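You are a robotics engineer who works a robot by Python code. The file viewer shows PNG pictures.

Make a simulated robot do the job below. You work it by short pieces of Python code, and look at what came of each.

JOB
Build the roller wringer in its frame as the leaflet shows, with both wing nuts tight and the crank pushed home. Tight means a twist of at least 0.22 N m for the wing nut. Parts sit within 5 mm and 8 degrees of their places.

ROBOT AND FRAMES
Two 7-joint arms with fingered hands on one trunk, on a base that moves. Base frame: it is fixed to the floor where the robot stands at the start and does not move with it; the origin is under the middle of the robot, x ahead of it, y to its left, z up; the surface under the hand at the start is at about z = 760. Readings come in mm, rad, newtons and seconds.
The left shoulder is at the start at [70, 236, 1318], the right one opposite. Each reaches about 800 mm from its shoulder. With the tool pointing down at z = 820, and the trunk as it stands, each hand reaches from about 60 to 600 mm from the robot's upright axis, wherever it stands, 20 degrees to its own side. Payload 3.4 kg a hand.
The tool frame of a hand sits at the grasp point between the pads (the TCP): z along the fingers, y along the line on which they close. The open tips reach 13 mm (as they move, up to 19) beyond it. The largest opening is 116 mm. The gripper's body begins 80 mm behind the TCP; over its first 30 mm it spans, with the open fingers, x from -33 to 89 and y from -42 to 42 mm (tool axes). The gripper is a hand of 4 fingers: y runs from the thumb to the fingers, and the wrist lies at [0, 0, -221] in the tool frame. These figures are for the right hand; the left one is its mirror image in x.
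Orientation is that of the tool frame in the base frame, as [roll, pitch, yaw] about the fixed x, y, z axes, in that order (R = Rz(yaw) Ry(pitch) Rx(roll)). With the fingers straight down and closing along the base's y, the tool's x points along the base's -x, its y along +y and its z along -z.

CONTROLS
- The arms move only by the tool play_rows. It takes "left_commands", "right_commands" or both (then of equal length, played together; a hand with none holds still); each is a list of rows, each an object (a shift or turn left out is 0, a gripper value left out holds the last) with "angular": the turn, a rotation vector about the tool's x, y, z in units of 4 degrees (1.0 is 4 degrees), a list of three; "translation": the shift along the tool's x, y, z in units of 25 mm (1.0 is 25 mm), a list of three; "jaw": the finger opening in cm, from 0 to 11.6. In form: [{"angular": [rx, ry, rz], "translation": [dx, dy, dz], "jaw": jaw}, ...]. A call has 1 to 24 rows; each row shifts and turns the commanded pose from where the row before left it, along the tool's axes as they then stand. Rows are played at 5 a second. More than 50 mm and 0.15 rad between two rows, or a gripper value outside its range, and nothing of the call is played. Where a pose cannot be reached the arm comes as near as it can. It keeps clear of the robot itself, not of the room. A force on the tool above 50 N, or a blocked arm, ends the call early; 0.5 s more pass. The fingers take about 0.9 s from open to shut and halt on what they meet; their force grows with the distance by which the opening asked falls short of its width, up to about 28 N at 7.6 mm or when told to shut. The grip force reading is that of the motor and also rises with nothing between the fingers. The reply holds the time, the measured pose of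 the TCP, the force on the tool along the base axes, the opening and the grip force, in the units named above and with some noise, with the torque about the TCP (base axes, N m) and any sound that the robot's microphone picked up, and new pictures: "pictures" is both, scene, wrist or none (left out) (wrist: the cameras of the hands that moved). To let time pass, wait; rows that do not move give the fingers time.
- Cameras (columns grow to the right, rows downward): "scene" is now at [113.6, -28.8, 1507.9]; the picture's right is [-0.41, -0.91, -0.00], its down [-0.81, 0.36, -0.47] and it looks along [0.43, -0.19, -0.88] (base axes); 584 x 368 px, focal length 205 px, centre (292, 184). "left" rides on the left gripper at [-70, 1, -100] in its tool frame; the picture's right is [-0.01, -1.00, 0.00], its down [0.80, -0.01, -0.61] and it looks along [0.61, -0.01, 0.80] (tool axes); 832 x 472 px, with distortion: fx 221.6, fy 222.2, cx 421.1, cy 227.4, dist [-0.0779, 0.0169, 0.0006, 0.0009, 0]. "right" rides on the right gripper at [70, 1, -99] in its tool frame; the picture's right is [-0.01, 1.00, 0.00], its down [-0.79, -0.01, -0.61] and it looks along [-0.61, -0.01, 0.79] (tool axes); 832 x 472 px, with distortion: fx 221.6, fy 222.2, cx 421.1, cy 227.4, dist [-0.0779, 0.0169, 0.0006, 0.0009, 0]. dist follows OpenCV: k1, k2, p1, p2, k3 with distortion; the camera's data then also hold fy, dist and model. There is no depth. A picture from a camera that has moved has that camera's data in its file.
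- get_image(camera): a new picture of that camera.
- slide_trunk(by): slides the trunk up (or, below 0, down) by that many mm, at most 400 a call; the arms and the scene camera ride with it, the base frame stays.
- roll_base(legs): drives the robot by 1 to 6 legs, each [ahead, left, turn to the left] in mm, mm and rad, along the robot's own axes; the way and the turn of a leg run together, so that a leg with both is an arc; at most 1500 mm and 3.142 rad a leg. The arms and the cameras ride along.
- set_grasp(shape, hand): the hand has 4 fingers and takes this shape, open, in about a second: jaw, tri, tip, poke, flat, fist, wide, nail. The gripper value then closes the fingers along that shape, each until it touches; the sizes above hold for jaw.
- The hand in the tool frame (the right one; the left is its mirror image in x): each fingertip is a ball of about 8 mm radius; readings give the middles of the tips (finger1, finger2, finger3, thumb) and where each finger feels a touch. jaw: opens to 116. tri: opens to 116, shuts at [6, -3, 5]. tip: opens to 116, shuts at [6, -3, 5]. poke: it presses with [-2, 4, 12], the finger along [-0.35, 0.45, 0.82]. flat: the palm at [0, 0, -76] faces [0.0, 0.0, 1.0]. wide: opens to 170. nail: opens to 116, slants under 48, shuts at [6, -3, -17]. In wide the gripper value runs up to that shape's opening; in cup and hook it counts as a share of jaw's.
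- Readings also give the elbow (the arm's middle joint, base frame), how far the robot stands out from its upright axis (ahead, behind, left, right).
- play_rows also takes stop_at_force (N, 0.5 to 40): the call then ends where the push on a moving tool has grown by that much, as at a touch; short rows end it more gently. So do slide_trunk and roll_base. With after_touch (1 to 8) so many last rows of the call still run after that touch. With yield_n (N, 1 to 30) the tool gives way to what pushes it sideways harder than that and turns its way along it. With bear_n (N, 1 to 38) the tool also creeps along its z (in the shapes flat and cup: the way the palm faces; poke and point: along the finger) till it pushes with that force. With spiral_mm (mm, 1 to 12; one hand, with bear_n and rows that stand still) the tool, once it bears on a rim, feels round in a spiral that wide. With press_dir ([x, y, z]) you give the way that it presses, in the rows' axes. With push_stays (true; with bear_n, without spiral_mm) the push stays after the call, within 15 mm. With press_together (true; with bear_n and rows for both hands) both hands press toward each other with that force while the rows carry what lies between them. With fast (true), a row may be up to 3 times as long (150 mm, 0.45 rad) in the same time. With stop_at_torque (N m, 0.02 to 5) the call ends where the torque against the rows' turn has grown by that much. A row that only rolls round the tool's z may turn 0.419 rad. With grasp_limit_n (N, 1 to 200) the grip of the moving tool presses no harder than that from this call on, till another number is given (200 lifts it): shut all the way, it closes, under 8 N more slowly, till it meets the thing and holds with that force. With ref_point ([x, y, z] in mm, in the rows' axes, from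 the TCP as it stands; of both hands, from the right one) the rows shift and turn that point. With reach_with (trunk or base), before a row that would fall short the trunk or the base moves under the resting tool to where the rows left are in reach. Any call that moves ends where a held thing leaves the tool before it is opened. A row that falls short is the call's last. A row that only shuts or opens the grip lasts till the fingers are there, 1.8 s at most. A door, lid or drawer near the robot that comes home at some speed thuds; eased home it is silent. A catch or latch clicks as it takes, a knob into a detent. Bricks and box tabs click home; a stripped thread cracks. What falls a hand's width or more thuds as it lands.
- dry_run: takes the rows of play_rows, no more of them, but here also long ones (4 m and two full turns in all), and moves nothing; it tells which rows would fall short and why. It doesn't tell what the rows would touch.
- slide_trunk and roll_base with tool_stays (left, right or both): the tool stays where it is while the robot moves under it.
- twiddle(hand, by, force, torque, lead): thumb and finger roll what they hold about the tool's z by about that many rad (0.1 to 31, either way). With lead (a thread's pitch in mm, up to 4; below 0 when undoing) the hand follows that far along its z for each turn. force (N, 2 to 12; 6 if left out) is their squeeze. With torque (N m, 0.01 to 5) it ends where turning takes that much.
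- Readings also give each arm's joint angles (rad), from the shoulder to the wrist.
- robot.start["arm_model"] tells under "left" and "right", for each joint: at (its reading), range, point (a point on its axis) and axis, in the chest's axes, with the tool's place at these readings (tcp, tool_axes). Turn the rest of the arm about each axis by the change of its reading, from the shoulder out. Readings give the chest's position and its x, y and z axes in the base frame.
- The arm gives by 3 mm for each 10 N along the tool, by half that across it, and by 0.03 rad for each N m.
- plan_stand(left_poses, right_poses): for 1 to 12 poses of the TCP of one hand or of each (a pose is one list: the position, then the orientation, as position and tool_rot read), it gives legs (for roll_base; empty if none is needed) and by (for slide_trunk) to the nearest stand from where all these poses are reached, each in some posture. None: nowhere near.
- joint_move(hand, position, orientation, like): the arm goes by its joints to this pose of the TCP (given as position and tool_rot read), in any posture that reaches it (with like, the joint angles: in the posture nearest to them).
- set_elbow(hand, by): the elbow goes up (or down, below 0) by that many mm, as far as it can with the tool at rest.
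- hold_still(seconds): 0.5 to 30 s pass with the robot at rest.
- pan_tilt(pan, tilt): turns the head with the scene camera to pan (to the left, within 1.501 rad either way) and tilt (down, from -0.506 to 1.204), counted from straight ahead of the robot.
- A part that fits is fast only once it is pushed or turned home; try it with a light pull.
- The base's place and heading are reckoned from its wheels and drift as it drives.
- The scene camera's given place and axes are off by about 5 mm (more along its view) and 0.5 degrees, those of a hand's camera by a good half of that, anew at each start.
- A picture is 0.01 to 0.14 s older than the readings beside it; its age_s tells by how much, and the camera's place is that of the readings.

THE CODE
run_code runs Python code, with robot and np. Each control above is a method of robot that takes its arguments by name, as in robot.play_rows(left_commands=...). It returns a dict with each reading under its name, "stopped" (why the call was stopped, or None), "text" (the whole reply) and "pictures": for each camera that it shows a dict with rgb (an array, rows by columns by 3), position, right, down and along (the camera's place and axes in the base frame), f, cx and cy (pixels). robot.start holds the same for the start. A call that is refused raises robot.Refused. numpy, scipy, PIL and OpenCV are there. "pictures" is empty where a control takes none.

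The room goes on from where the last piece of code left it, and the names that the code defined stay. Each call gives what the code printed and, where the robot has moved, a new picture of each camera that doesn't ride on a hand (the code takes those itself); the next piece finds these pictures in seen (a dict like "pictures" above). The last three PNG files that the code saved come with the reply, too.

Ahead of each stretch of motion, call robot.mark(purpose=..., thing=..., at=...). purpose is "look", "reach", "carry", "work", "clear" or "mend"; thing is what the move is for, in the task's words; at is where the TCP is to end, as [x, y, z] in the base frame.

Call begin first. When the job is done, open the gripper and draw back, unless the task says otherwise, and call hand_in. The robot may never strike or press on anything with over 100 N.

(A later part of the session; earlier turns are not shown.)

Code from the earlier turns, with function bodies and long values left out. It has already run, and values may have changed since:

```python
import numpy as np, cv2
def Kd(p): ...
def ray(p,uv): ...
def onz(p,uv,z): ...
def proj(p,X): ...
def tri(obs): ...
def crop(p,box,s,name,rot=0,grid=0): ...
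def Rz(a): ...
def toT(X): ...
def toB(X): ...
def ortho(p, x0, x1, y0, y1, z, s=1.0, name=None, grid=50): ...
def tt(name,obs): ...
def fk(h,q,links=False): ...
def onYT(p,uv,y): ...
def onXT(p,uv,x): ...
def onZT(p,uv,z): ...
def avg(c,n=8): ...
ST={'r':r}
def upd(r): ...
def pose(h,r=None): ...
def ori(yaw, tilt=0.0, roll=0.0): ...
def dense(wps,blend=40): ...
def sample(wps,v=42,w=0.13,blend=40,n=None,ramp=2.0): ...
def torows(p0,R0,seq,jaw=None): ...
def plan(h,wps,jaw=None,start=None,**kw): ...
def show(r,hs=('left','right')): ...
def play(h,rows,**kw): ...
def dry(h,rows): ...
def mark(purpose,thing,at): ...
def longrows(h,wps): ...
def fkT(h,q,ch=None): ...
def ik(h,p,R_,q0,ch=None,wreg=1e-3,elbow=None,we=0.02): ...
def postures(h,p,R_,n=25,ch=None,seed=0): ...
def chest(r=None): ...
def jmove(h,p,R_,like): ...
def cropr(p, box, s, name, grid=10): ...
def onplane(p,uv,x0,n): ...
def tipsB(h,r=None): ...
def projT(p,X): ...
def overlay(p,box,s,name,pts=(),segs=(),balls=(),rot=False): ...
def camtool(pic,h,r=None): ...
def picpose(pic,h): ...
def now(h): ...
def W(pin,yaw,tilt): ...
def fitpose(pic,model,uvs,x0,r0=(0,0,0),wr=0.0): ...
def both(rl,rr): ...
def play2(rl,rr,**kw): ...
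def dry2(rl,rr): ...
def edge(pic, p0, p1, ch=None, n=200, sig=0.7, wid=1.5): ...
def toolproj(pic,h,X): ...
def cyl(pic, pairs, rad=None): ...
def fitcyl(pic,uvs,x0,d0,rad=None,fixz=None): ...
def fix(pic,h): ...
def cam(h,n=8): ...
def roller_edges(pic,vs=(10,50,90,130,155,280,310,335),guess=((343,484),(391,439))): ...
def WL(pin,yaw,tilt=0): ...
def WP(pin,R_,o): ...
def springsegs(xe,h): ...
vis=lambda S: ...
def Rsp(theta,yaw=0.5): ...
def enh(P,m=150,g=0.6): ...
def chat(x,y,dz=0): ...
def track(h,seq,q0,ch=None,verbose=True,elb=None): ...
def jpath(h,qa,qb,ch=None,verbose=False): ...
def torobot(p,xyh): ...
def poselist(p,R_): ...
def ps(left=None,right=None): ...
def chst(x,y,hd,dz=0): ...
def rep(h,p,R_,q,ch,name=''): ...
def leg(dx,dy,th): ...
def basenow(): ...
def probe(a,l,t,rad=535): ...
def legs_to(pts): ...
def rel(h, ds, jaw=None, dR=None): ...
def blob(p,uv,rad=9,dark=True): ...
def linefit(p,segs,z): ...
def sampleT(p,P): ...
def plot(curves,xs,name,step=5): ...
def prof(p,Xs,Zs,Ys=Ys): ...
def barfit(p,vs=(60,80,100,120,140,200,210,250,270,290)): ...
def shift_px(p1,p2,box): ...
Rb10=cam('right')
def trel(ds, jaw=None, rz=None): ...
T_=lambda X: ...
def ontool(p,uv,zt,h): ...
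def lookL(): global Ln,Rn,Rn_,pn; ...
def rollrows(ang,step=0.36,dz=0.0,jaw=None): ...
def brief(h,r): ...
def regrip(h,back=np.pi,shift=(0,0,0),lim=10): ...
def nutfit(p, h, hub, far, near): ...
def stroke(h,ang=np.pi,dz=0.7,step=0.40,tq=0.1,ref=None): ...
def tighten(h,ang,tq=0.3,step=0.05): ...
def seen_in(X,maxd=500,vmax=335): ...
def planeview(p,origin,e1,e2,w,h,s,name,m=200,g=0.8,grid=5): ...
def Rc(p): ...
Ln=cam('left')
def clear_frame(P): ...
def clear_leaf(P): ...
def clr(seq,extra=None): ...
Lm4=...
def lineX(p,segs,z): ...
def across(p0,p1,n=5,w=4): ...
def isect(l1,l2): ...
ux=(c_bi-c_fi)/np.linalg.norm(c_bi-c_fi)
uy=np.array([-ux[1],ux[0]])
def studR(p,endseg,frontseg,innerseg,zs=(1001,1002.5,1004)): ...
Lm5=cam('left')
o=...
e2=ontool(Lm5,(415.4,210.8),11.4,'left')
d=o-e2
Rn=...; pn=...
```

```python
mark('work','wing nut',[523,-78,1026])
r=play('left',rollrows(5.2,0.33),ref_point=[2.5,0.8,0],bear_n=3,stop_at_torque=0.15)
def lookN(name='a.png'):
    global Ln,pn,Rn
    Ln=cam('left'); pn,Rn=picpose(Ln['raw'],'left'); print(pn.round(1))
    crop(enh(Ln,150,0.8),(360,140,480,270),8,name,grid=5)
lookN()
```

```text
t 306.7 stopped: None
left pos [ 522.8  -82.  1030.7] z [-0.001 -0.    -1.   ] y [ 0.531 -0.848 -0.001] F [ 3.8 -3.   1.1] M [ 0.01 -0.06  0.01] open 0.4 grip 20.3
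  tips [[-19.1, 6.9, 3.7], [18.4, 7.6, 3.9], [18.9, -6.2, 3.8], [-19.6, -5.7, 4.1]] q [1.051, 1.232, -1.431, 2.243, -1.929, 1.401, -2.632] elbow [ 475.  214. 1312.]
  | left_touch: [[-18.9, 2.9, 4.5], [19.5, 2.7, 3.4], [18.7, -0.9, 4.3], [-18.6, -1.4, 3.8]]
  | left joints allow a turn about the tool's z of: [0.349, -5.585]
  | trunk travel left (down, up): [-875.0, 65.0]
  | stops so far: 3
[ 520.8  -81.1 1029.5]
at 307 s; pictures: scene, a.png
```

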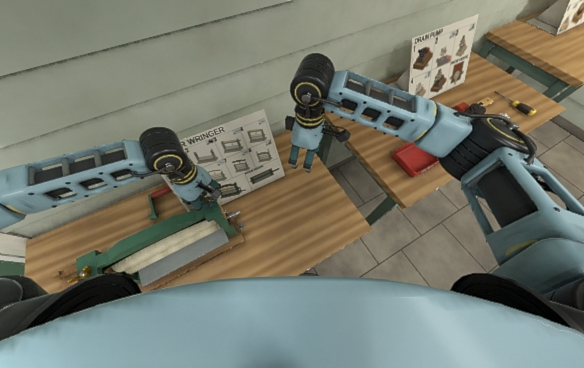

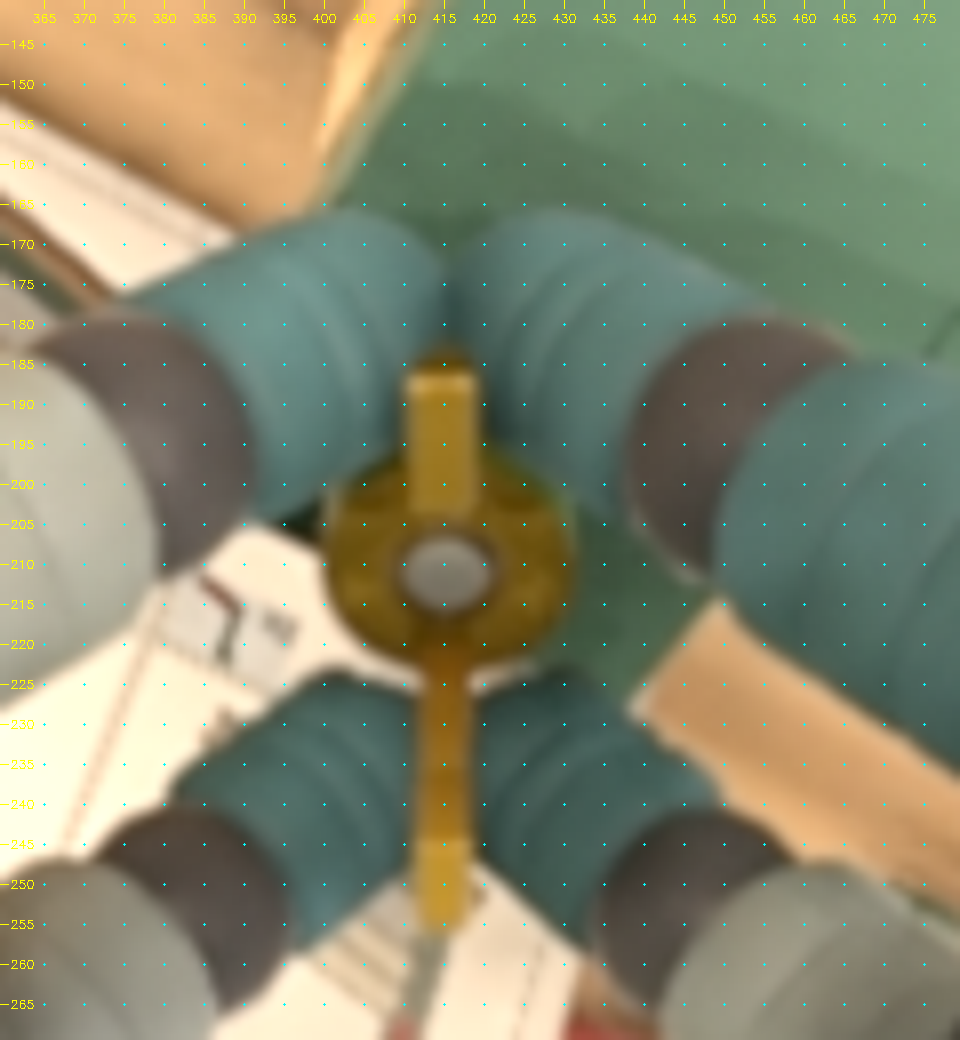

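```python
r=regrip('left',shift=(2.2,1.3,-0.5),lim=12)
Lr1=cam('left',4); crop(enh(Lr1,150,0.8),(360,140,480,270),8,'b.png',grid=5)
r=stroke('left',dz=0.62)
lookN()
```

```text
Traceback (most recent call last):
  File "code173", line 1, in <module>
    r=regrip('left',shift=(2.2,1.3,-0.5),lim=12)
  File "code150", line 8, in regrip
    r=upd(robot.play_rows(**{h+'_commands':rows},grasp_limit_n=lim)); brief(h,r); return r
          ~~~~~~~~~~~~~~~^^^^^^^^^^^^^^^^^^^^^^^^^^^^^^^^^^^^^^^^^^
Refused: row 2 steps farther than a row can; nothing moved
at 307 s; pictures: scene
```

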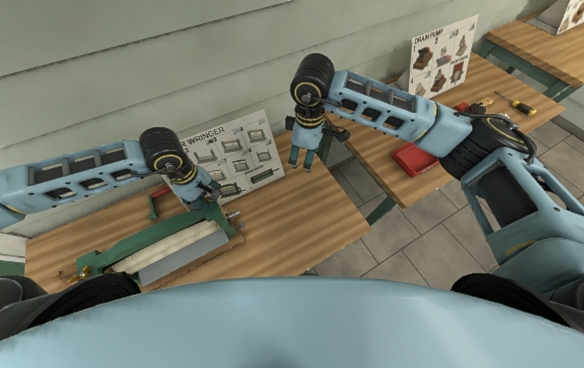

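```python
def regrip(h,back=np.pi,shift=(0,0,0),lim=10):
    rows=[{'jaw':4.4}]
    if np.linalg.norm(shift)>0:
        rows+=[{'translation':[float(x)/25 for x in shift],'angular':[0,0,float(-np.degrees(0.12)/4)]}]; back-=0.12
    rows+=rollrows(-back,0.40)
    rows[-1]['jaw']=3.0
    rows+=[{'jaw':0.0}]
    r=upd(robot.play_rows(**{h+'_commands':rows},grasp_limit_n=lim)); brief(h,r); return r
r=regrip('left',shift=(2.2,1.3,-0.5),lim=12)
Lr1=cam('left',4); crop(enh(Lr1,150,0.8),(360,140,480,270),8,'b.png',grid=5)
r=stroke('left',dz=0.62)
lookN()
```

```text
t 312.4 pos [ 524.   -79.9 1029. ] yaw 32 F [ 1.2 -0.2 -0.2] M [-0.01  0.01 -0.02] open 1.4 grip 12.3 q7 0.475  []
t 314.8 pos [ 524.3  -80.5 1028.3] yaw -148 F [ 2.9 -1.3  0.8] M [ 0.   -0.03  0.03] open 1.1 grip 12.5 q7 -2.655  []
[ 524.7  -78.3 1027.9]
at 315 s; pictures: scene, b.png, a.png
```

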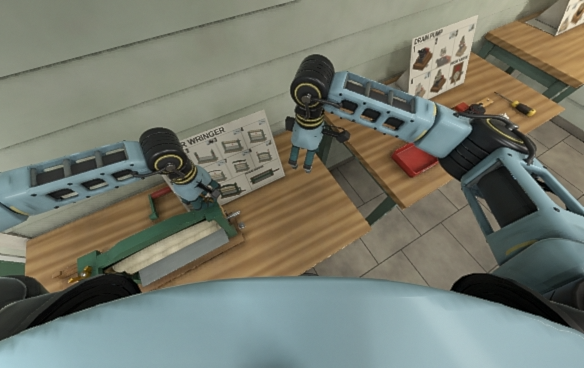

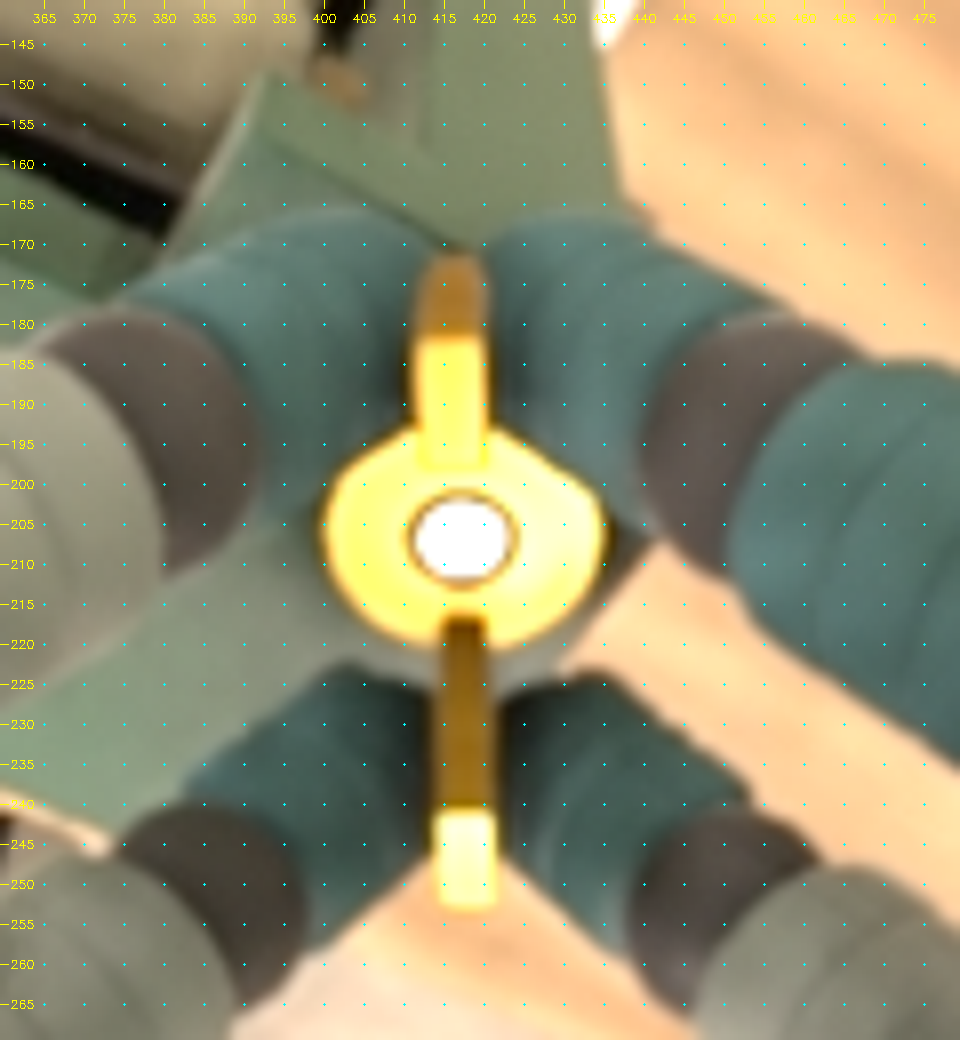

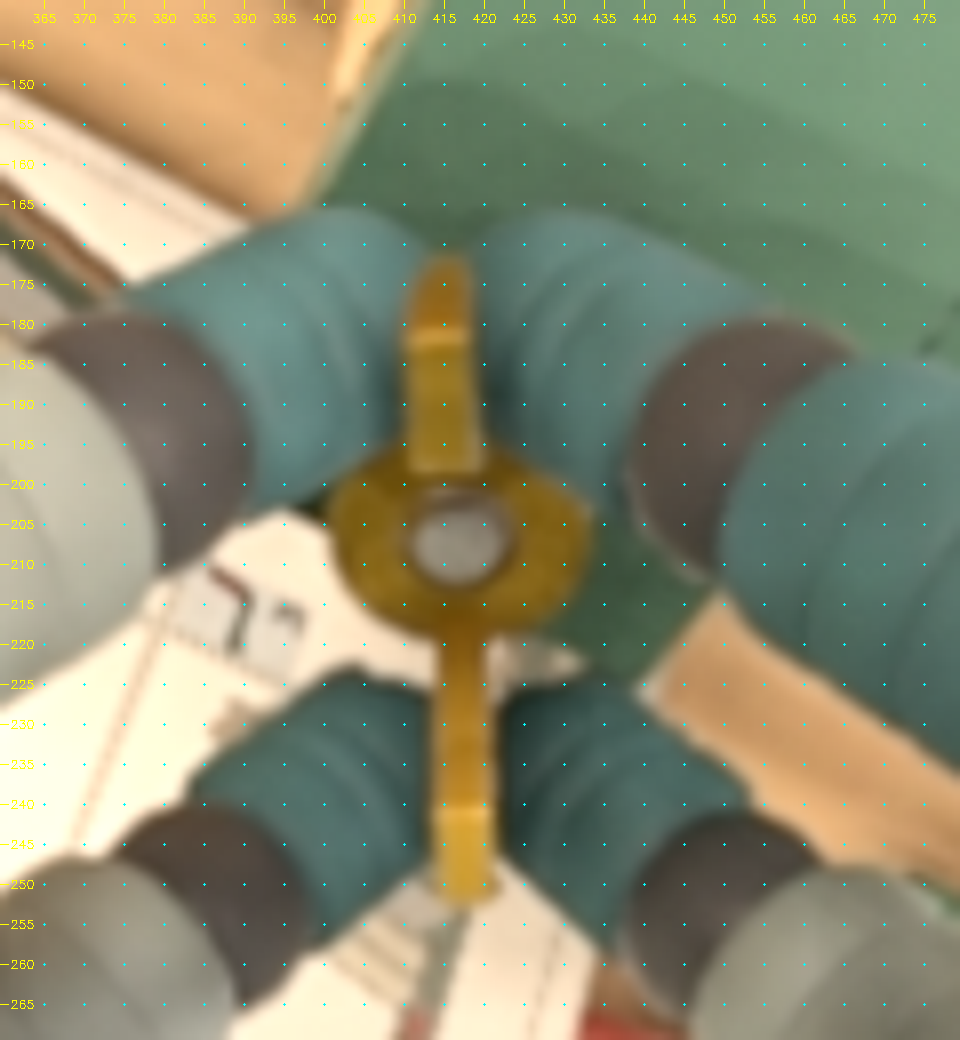

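```python
print(now('left'))
print(ST['r']['text'])
```

```text
(array([ 524.71616808,  -78.32239132, 1027.89307237]), array([[ 0.85281777,  0.52233076,  0.00314156],
       [ 0.52234444, -0.85277536, -0.0024044 ],
       [ 0.0014586 ,  0.00372537, -1.00005305]]))
time: 314.8
left_position: [446.7, -286.1, 1028.3]
left_tool_rot: [3.138, -0.004, 0.135]
left_force: [2.1, -2.3, 0.8]
left_moment: [-0.01, -0.03, 0.03]
left_opening: 1.1
left_grasp_force: 12.5
left_shape: jaw
left_fingertips: [[-19.4, 8.3, 4.6], [19.3, 5.9, 3.9], [18.6, -8.2, 3.3], [-19.0, -8.1, 3.3]]
left_touch: [[-19.2, 2.9, 4.1], [18.5, 1.2, 3.8], [18.7, -2.5, 3.7], [-18.2, -1.4, 4.3]]
left_joint angles: [1.005, 1.23, -1.391, 2.231, -1.943, 1.403, -2.655]
left_elbow: [523.7, 5.2, 1311.3]
right_position: [278.4, -525.6, 1110.9]
right_tool_rot: [-3.137, -0.007, -2.824]
right_force: [-0.9, -0.6, 0.3]
right_moment: [0.04, 0.04, -0.01]
right_opening: 53.2
right_grasp_force: 0.0
right_shape: tip
right_fingertips: [[19.3, 34.3, 4.3], [-18.9, 33.5, 4.2], [-18.6, -34.4, 4.7], [18.9, -33.5, 4.0]]
right_joint angles: [1.232, 0.379, -1.307, 1.712, -1.873, 1.747, 1.609]
right_elbow: [-13.7, -598.5, 1289.9]
left joints allow a turn about the tool's z of: [0.349, -5.76]
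trunk travel left (down, up): [-875.0, 65.0]
robot x, y, heading: [31.2, -154.4, -0.915]
stands out: [514.0, 263.0, 552.0, 375.0]
chest position: [38.3, -157.8, 1368.9]
chest axes: [[0.6137, -0.7895, -0.0033], [0.7895, 0.6137, -0.001], [0.0028, -0.002, 1.0]]
head pan, tilt: [0.0, 1.08]
stops so far: 3
at 315 s; pictures: none, as the robot has not moved
```

```python
mark('work','right wing nut',(524.5,-79.5,1025))
tot=8.3
for i in range(2):
    r=regrip('left',lim=12)
    if r['stopped']: break
    r=stroke('left',dz=0.62)
    tot+=np.pi
    if r['stopped']: break
print(tot); print(r['left_fingertips'], r['left_touch'])
lookN()
```

```text
t 319.9 pos [ 523.7  -78.  1028. ] yaw 32 F [ 0.  -0.5 -0.3] M [-0.02  0.   -0.04] open 1.1 grip 12.0 q7 0.48  []
t 322.2 pos [ 524.7  -80.1 1028.5] yaw -148 F [2.8 0.3 0.1] M [ 0.03 -0.02  0.05] open 1.0 grip 12.0 q7 -2.649  []
t 327.4 pos [ 525.1  -80.2 1028.7] yaw 32 F [ 0.8 -2.6 -0.8] M [-0.02  0.   -0.01] open 0.2 grip 12.5 q7 0.466  []
t 329.9 pos [ 525.2  -79.2 1027.2] yaw -148 F [ 2.3 -1.3  0.7] M [ 0.04 -0.06  0.01] open 0.2 grip 11.5 q7 -2.651  []
14.583185307179587
[[-19.0, 8.0, 4.9], [19.0, 7.0, 3.8], [18.6, -8.2, 3.3], [-17.8, -6.5, 3.3]] [[-19.1, 3.6, 5.4], [17.6, 2.4, 3.5], [18.9, -2.2, 3.7], [-18.0, -1.9, 4.6]]
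[ 523.5  -79.6 1026.7]
at 330 s; pictures: scene, a.png
```

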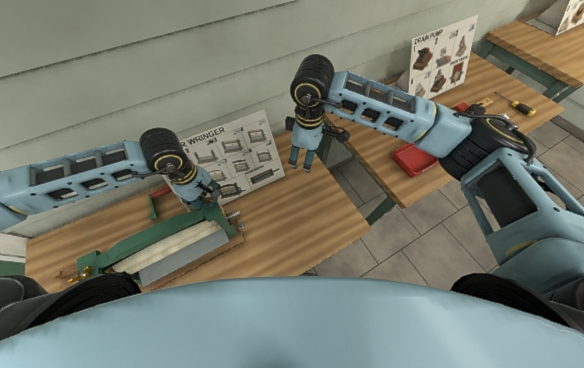

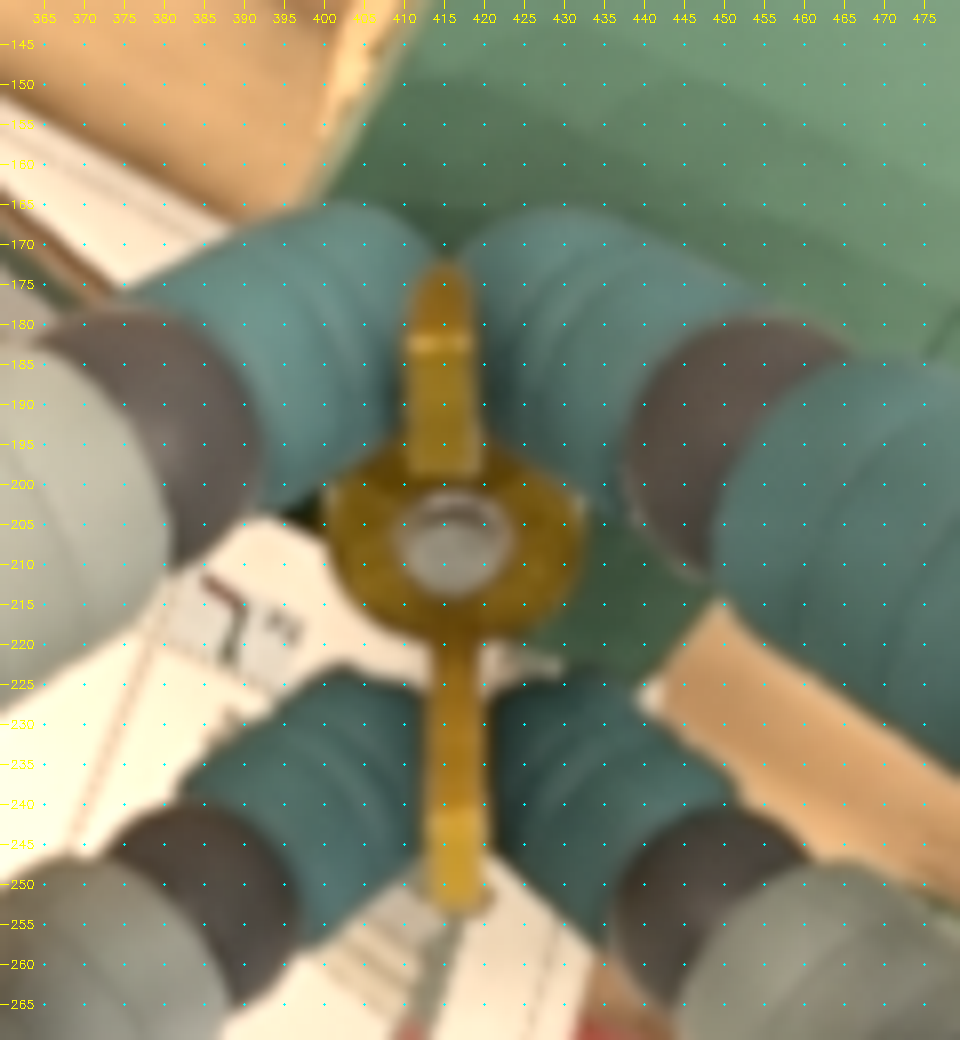

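```python
for i in range(3):
    r=regrip('left',lim=12)
    if r['stopped']: break
    r=stroke('left',dz=0.62)
    tot+=np.pi
    if r['stopped']: break
print(tot); print(r['left_fingertips'], r['left_touch'])
lookN()
```

```text
t 334.9 pos [ 522.3  -80.5 1027.5] yaw 32 F [ 1.3 -0.9 -0.1] M [ 0.06 -0.05  0.  ] open 1.7 grip 11.8 q7 0.48  []
t 337.2 pos [ 525.   -79.7 1026.3] yaw -148 F [6.  0.5 1.7] M [-0.05 -0.    0.01] open 1.7 grip 11.9 q7 -2.648  []
t 343.2 pos [ 522.5  -80.5 1023.8] yaw 32 F [-0.7  1.   1.1] M [-0.01 -0.04  0.01] open 1.3 grip 11.9 q7 0.478  []
t 345.6 pos [ 525.7  -80.9 1024.5] yaw -148 F [ 5.9 -1.8  0.8] M [-0.05 -0.04  0.04] open 1.3 grip 12.5 q7 -2.651  []
t 351.2 pos [ 522.8  -80.6 1025.1] yaw 32 F [ 0.  -0.5  0. ] M [0.01 0.02 0.02] open 1.3 grip 12.3 q7 0.463  []
t 353.6 pos [ 526.2  -79.5 1024. ] yaw -148 F [3.8 0.5 0.2] M [-0.01 -0.02  0.02] open 0.7 grip 12.2 q7 -2.649  []
24.007963267948966
[[-18.6, 6.4, 4.3], [18.4, 7.2, 4.0], [18.5, -7.6, 4.5], [-17.8, -8.3, 4.0]] [[-19.2, 2.0, 4.5], [18.5, 1.6, 4.2], [18.9, -2.0, 4.2], [-18.4, -2.5, 3.6]]
[ 525.6  -79.1 1023.5]
at 354 s; pictures: scene, a.png
```

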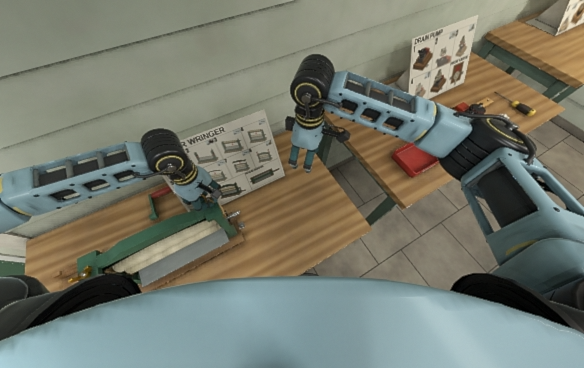

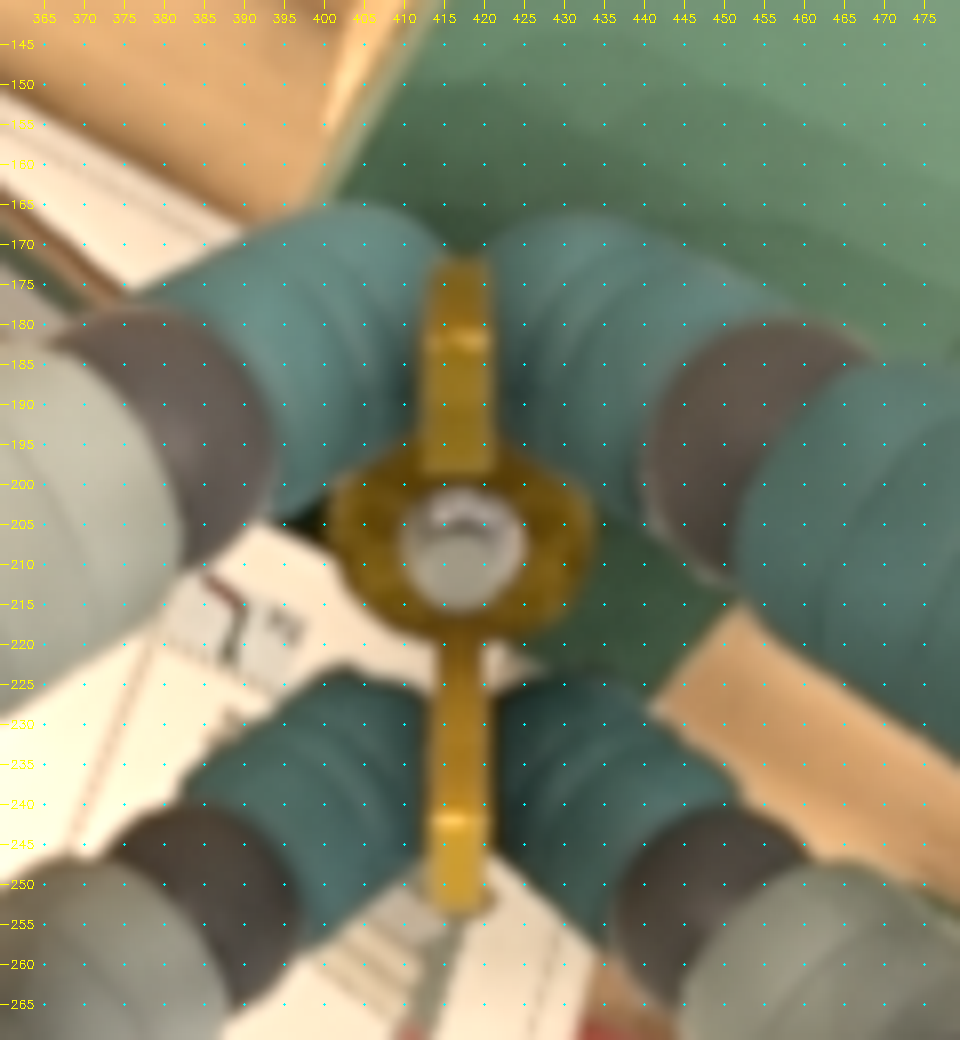

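```python
r=regrip('left',lim=12)
q0_=r['left_joint angles'][6]
r=stroke('left',dz=0.62,step=0.25)
tot+=q0_-r['left_joint angles'][6]
print(tot); print(r['left_fingertips'], r['left_touch'])
lookN()
```

```text
t 358.7 pos [ 523.9  -79.4 1024.6] yaw 32 F [-0.9 -1.7  0.2] M [ 0.02  0.01 -0.03] open 1.4 grip 11.8 q7 0.466  []
t 361.4 pos [ 523.2  -78.7 1025.1] yaw -92 F [0.7 1.  0.4] M [ 0.02  0.01 -0.19] open 0.0 grip 12.1 q7 -1.681 stopped in row 12 (left hand): the torque grew by the amount asked; the commanded pose is now the measured one []
26.154963267948965
[[-19.2, 7.0, 3.8], [18.7, 8.2, 5.2], [19.6, -7.0, 4.1], [-18.4, -7.5, 4.8]] [[-17.8, 1.1, 3.6], [19.1, 2.6, 5.4], [18.0, -0.8, 3.4], [-18.5, -3.1, 5.1]]
[ 523.7  -79.4 1023.8]
at 361 s; pictures: scene, a.png
```

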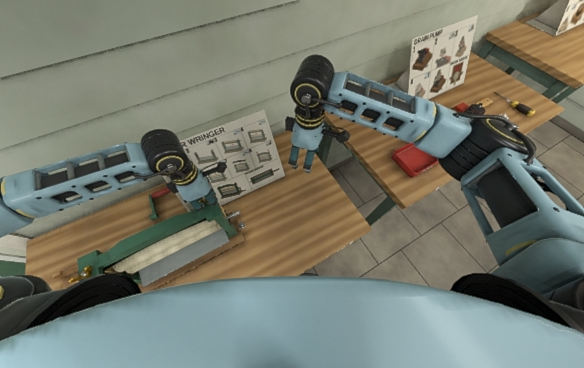

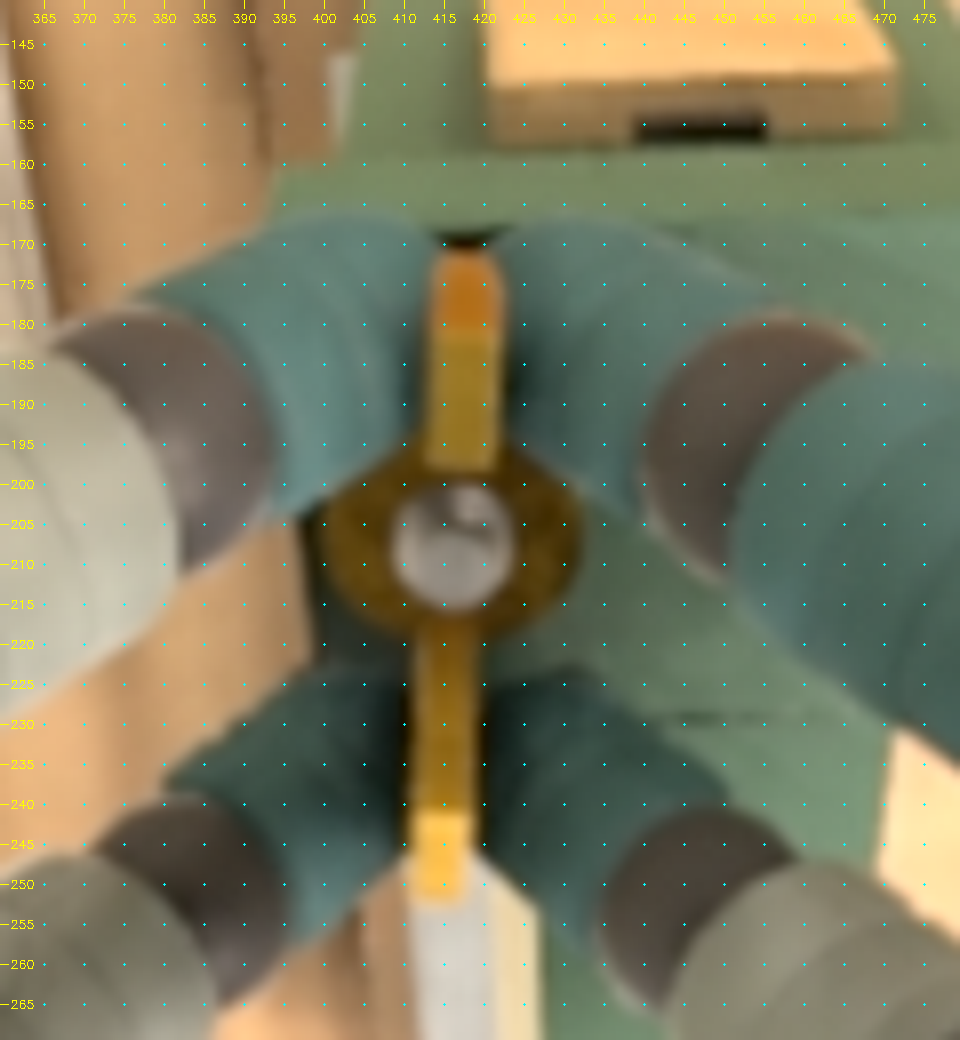

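```python
r=tighten('left',0.6,step=0.06)
print(r['text'].split('\n')[0:3]); print(r['left_fingertips'], r['left_touch'])
print([l for l in r['text'].split('\n') if 'torque' in l or 'heard' in l or 'micro' in l])
```

```text
t 362.7 pos [ 524.5  -78.9 1023.7] yaw -99 F [3.2 0.7 0.6] M [-0.   -0.07  0.02] open 1.6 grip 27.6 q7 -1.792 stopped in row 5 (left hand): the torque grew by the amount asked; the commanded pose is now the measured one []
['time: 362.7', 'left_position: [447.5, -284.8, 1023.7]', 'left_tool_rot: [3.141, 0.0, 1.005]']
[[-19.2, 7.0, 3.8], [19.6, 6.3, 4.0], [19.6, -7.0, 4.1], [-18.7, -6.5, 3.6]] [[-19.3, 2.2, 4.3], [18.9, 2.4, 3.2], [18.4, -2.1, 4.4], [-17.9, -2.2, 3.1]]
['stopped in row 5 (left hand): the torque grew by the amount asked; the commanded pose is now the measured one']
at 363 s; pictures: scene
```

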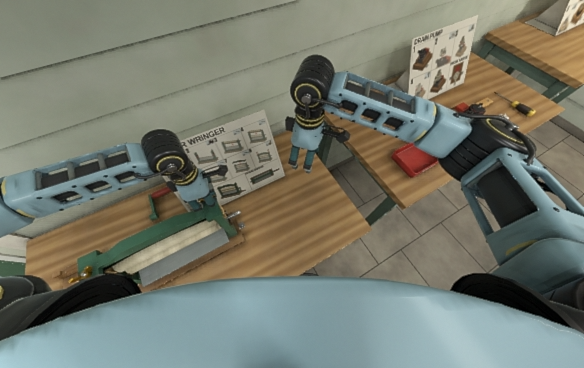

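```python
def small(angs,tq):
    rows=[{'angular':[0,0,float(np.degrees(a)/4)]} for a in angs]+[{'angular':[0,0,0]},{'angular':[0,0,0]}]
    r=upd(robot.play_rows(left_commands=rows,stop_at_torque=tq)); brief('left',r); return r
r=small([0.025,0.025,0.02,0.015],0.38)
print(r['left_fingertips'], r['left_touch'])
print([l for l in r['text'].split('\n') if 'mean' in l or 'heard' in l or 'micro' in l])
```

```text
t 364.2 pos [ 524.7  -79.  1023.7] yaw -101 F [ 1.2 -1.  -0.6] M [ 0.   -0.05  0.2 ] open 1.7 grip 28.2 q7 -1.848 stopped in row 4 (left hand): the torque grew by the amount asked; the commanded pose is now the measured one []
[[-19.2, 7.0, 3.8], [19.6, 6.3, 4.0], [19.6, -7.0, 4.1], [-18.7, -6.5, 3.6]] [[-19.0, 3.5, 3.2], [18.0, 0.4, 4.1], [20.0, -3.1, 4.8], [-18.6, -1.0, 2.7]]
[]
at 364 s; pictures: scene
```

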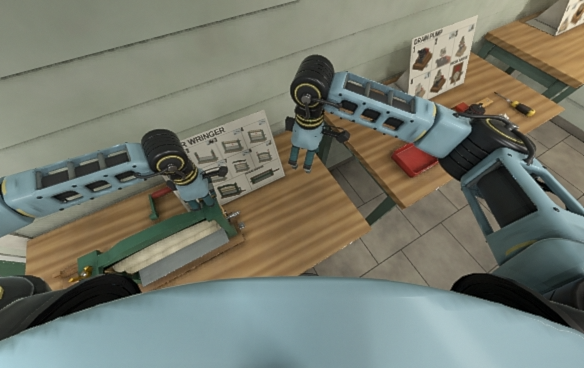

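```python
rows=[{'angular':[0,0,float(np.degrees(a)/4)]} for a in [0.012,0.01]]+[{'angular':[0,0,0]}]*3
r=upd(robot.play_rows(left_commands=rows,stop_at_torque=0.25)); brief('left',r)
ms=[]
for i in range(6):
    g=robot.get_image(camera='left')
    if 'left_moment' in g: ms.append(toT(g['left_moment'])[2])
print(np.round(ms,2), np.mean(ms) if ms else list(g.keys()))
print([l for l in r['text'].split('\n') if 'mean' in l or 'heard' in l or 'micro' in l])
```

```text
t 366.0 pos [ 524.7  -79.  1023.6] yaw -102 F [ 2.  -0.5  1.7] M [ 0.05 -0.02  0.38] open 1.7 grip 27.2 q7 -1.864  []
[] ['stopped', 'text', 'taken', 'pictures']
['left_mean force: [1.63, -1.72, 1.7]', 'right_mean force: [-0.1, 0.0, -0.02]']
at 366 s; pictures: scene
```

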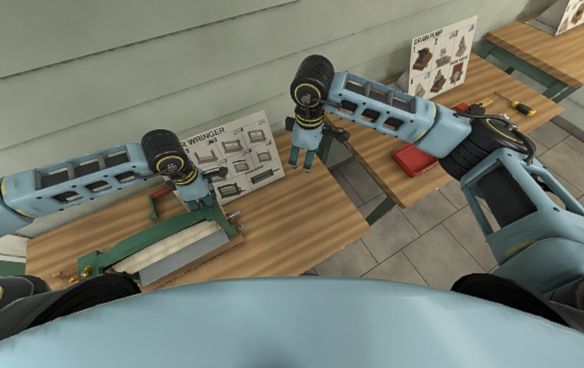

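```python
L0=cam('left'); R0c=cam('right'); S0=avg('scene',6)
from PIL import Image
crop(L0,(0,0,832,472),2,'a.png'); crop(R0c,(0,0,832,472),2,'b.png'); crop(S0,(100,120,300,280),5,'c.png',grid=10)
```

```text
at 366 s; pictures: a.png, b.png, c.png
```

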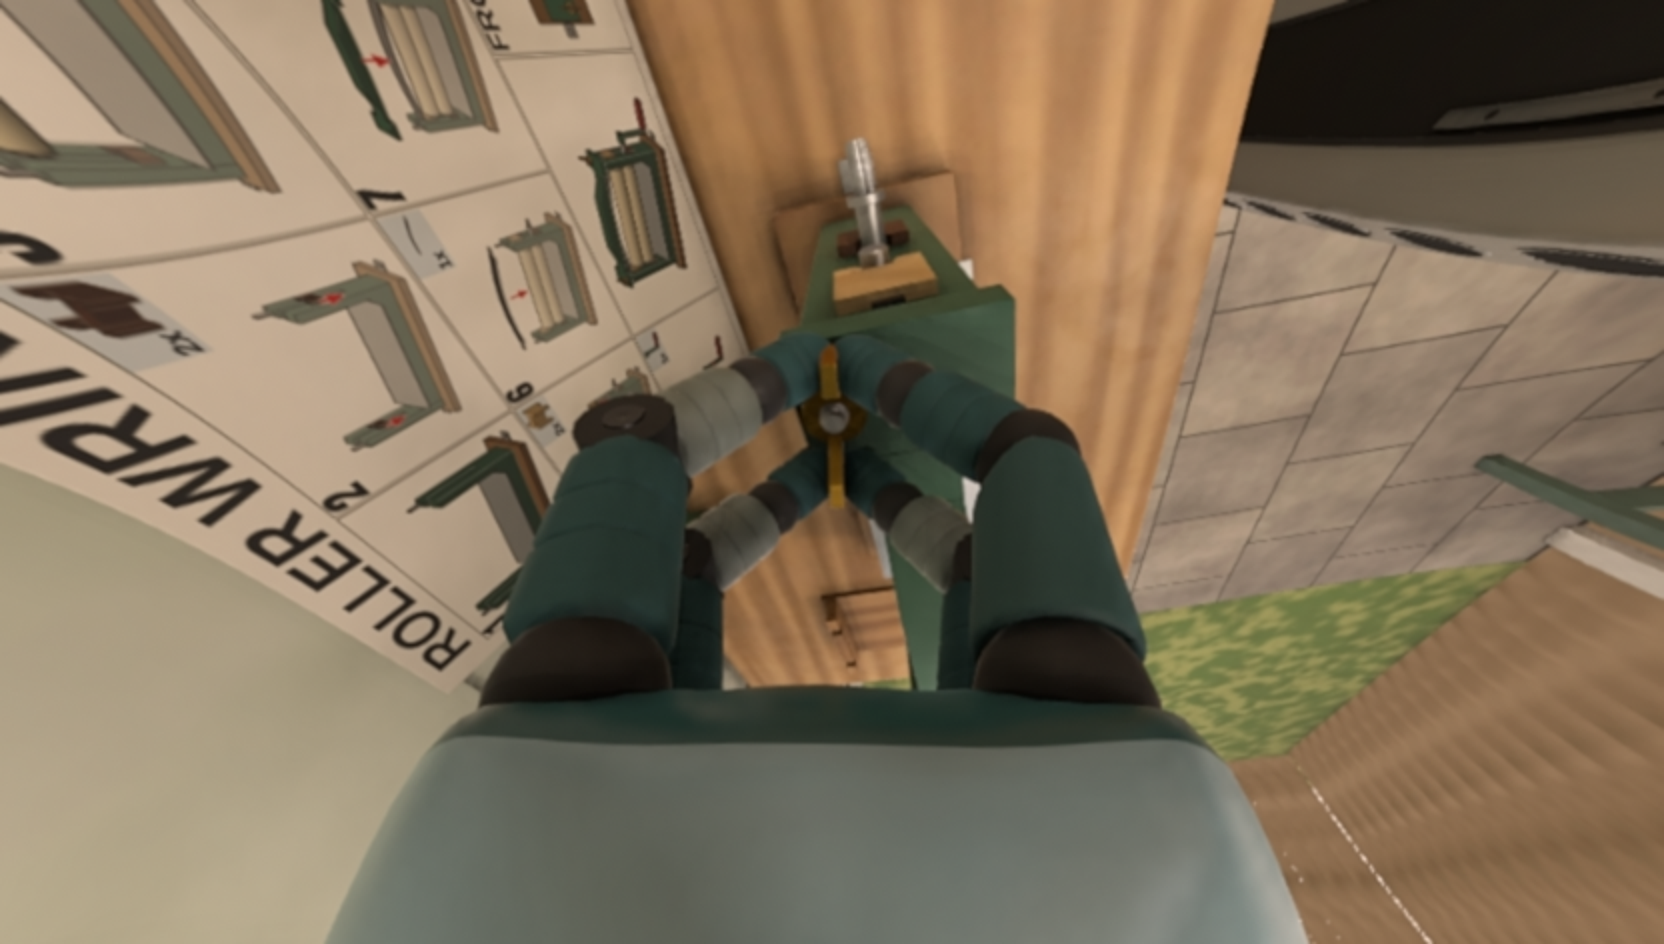

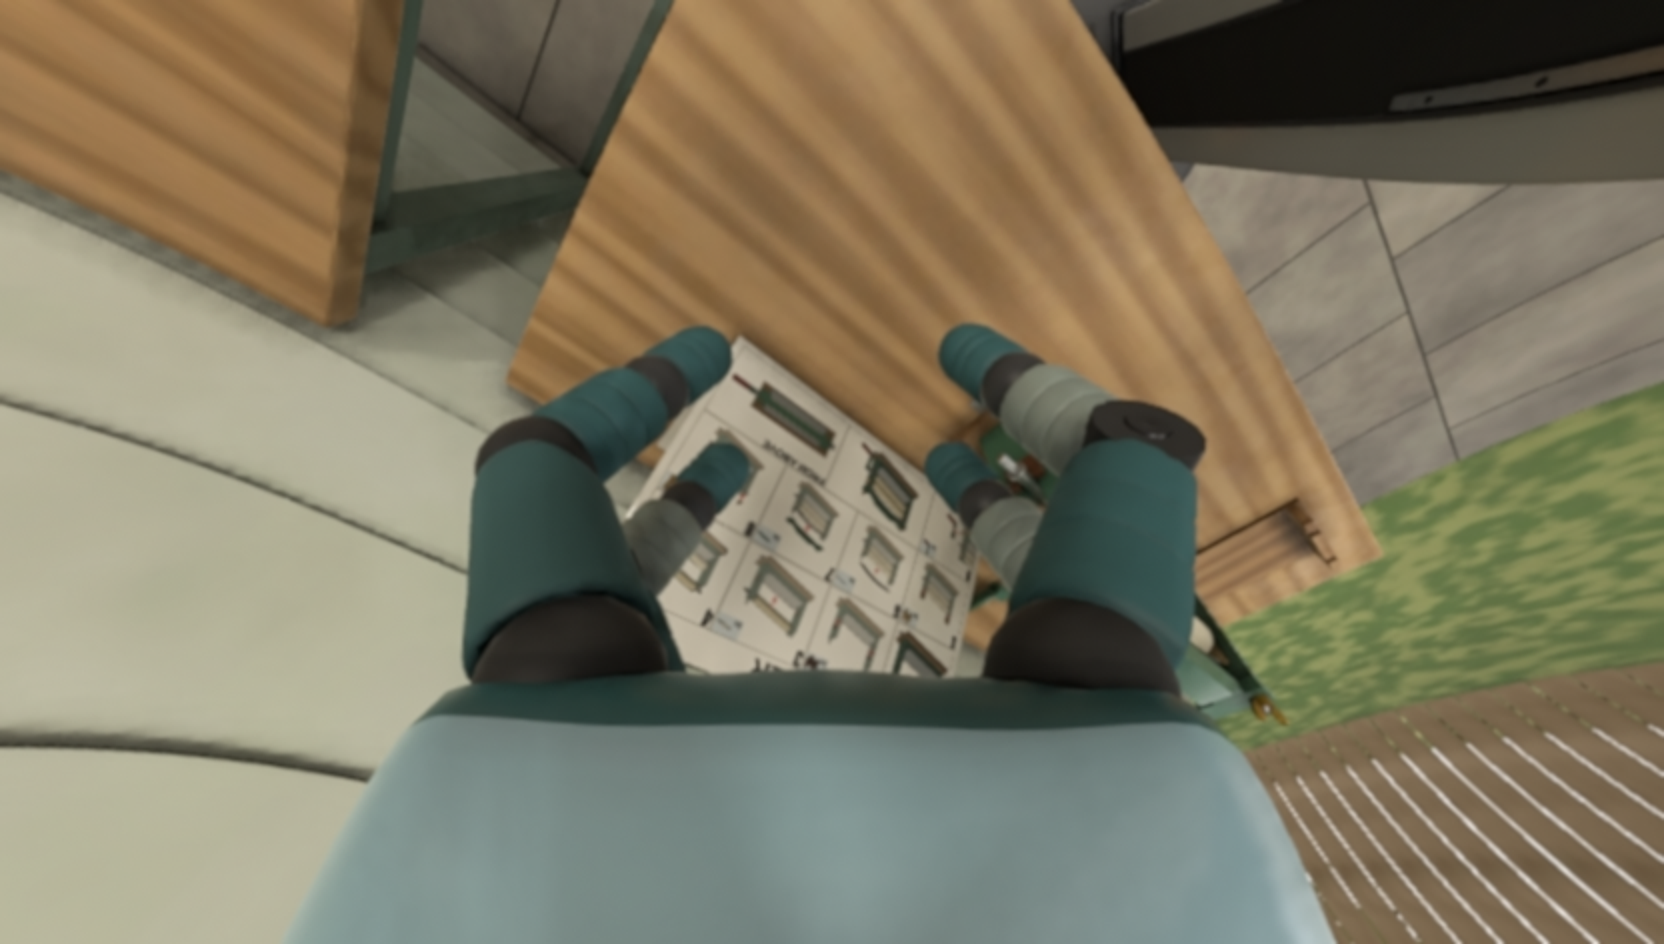

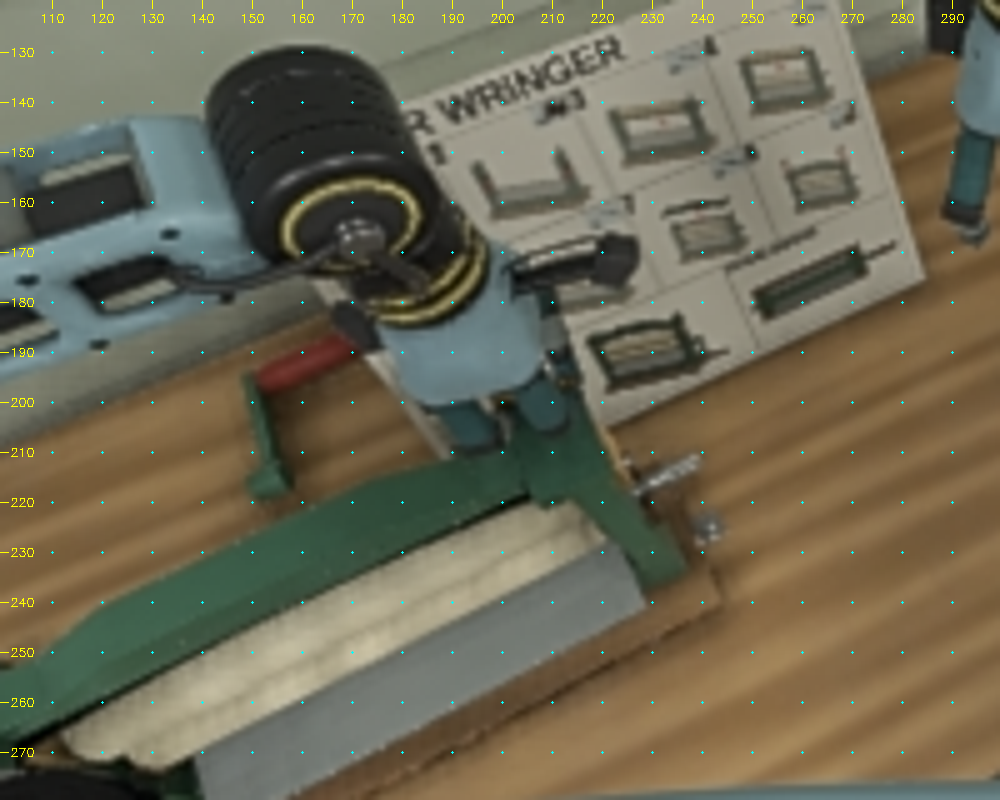

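```python
L0=cam('left',8); R0c=cam('right',8); S0=avg('scene',12)
crop(enh(L0,230,0.9),(395,55,475,155),10,'a.png',grid=5); crop(enh(L0,200,0.9),(270,30,380,200),6,'b.png',rot=90); crop(enh(S0,200,0.9),(210,195,260,245),18,'c.png',grid=2)
print(toT(L0['position']),toT(S0['position']),toT(R0c['position']))
```

```text
[ 507.3564415  -146.16444815 1121.4950319 ] [ 200.22702598 -184.35866692 1559.9       ] [ 416.45275831 -409.49254919 1207.7992236 ]
at 366 s; pictures: a.png, b.png, c.png
```

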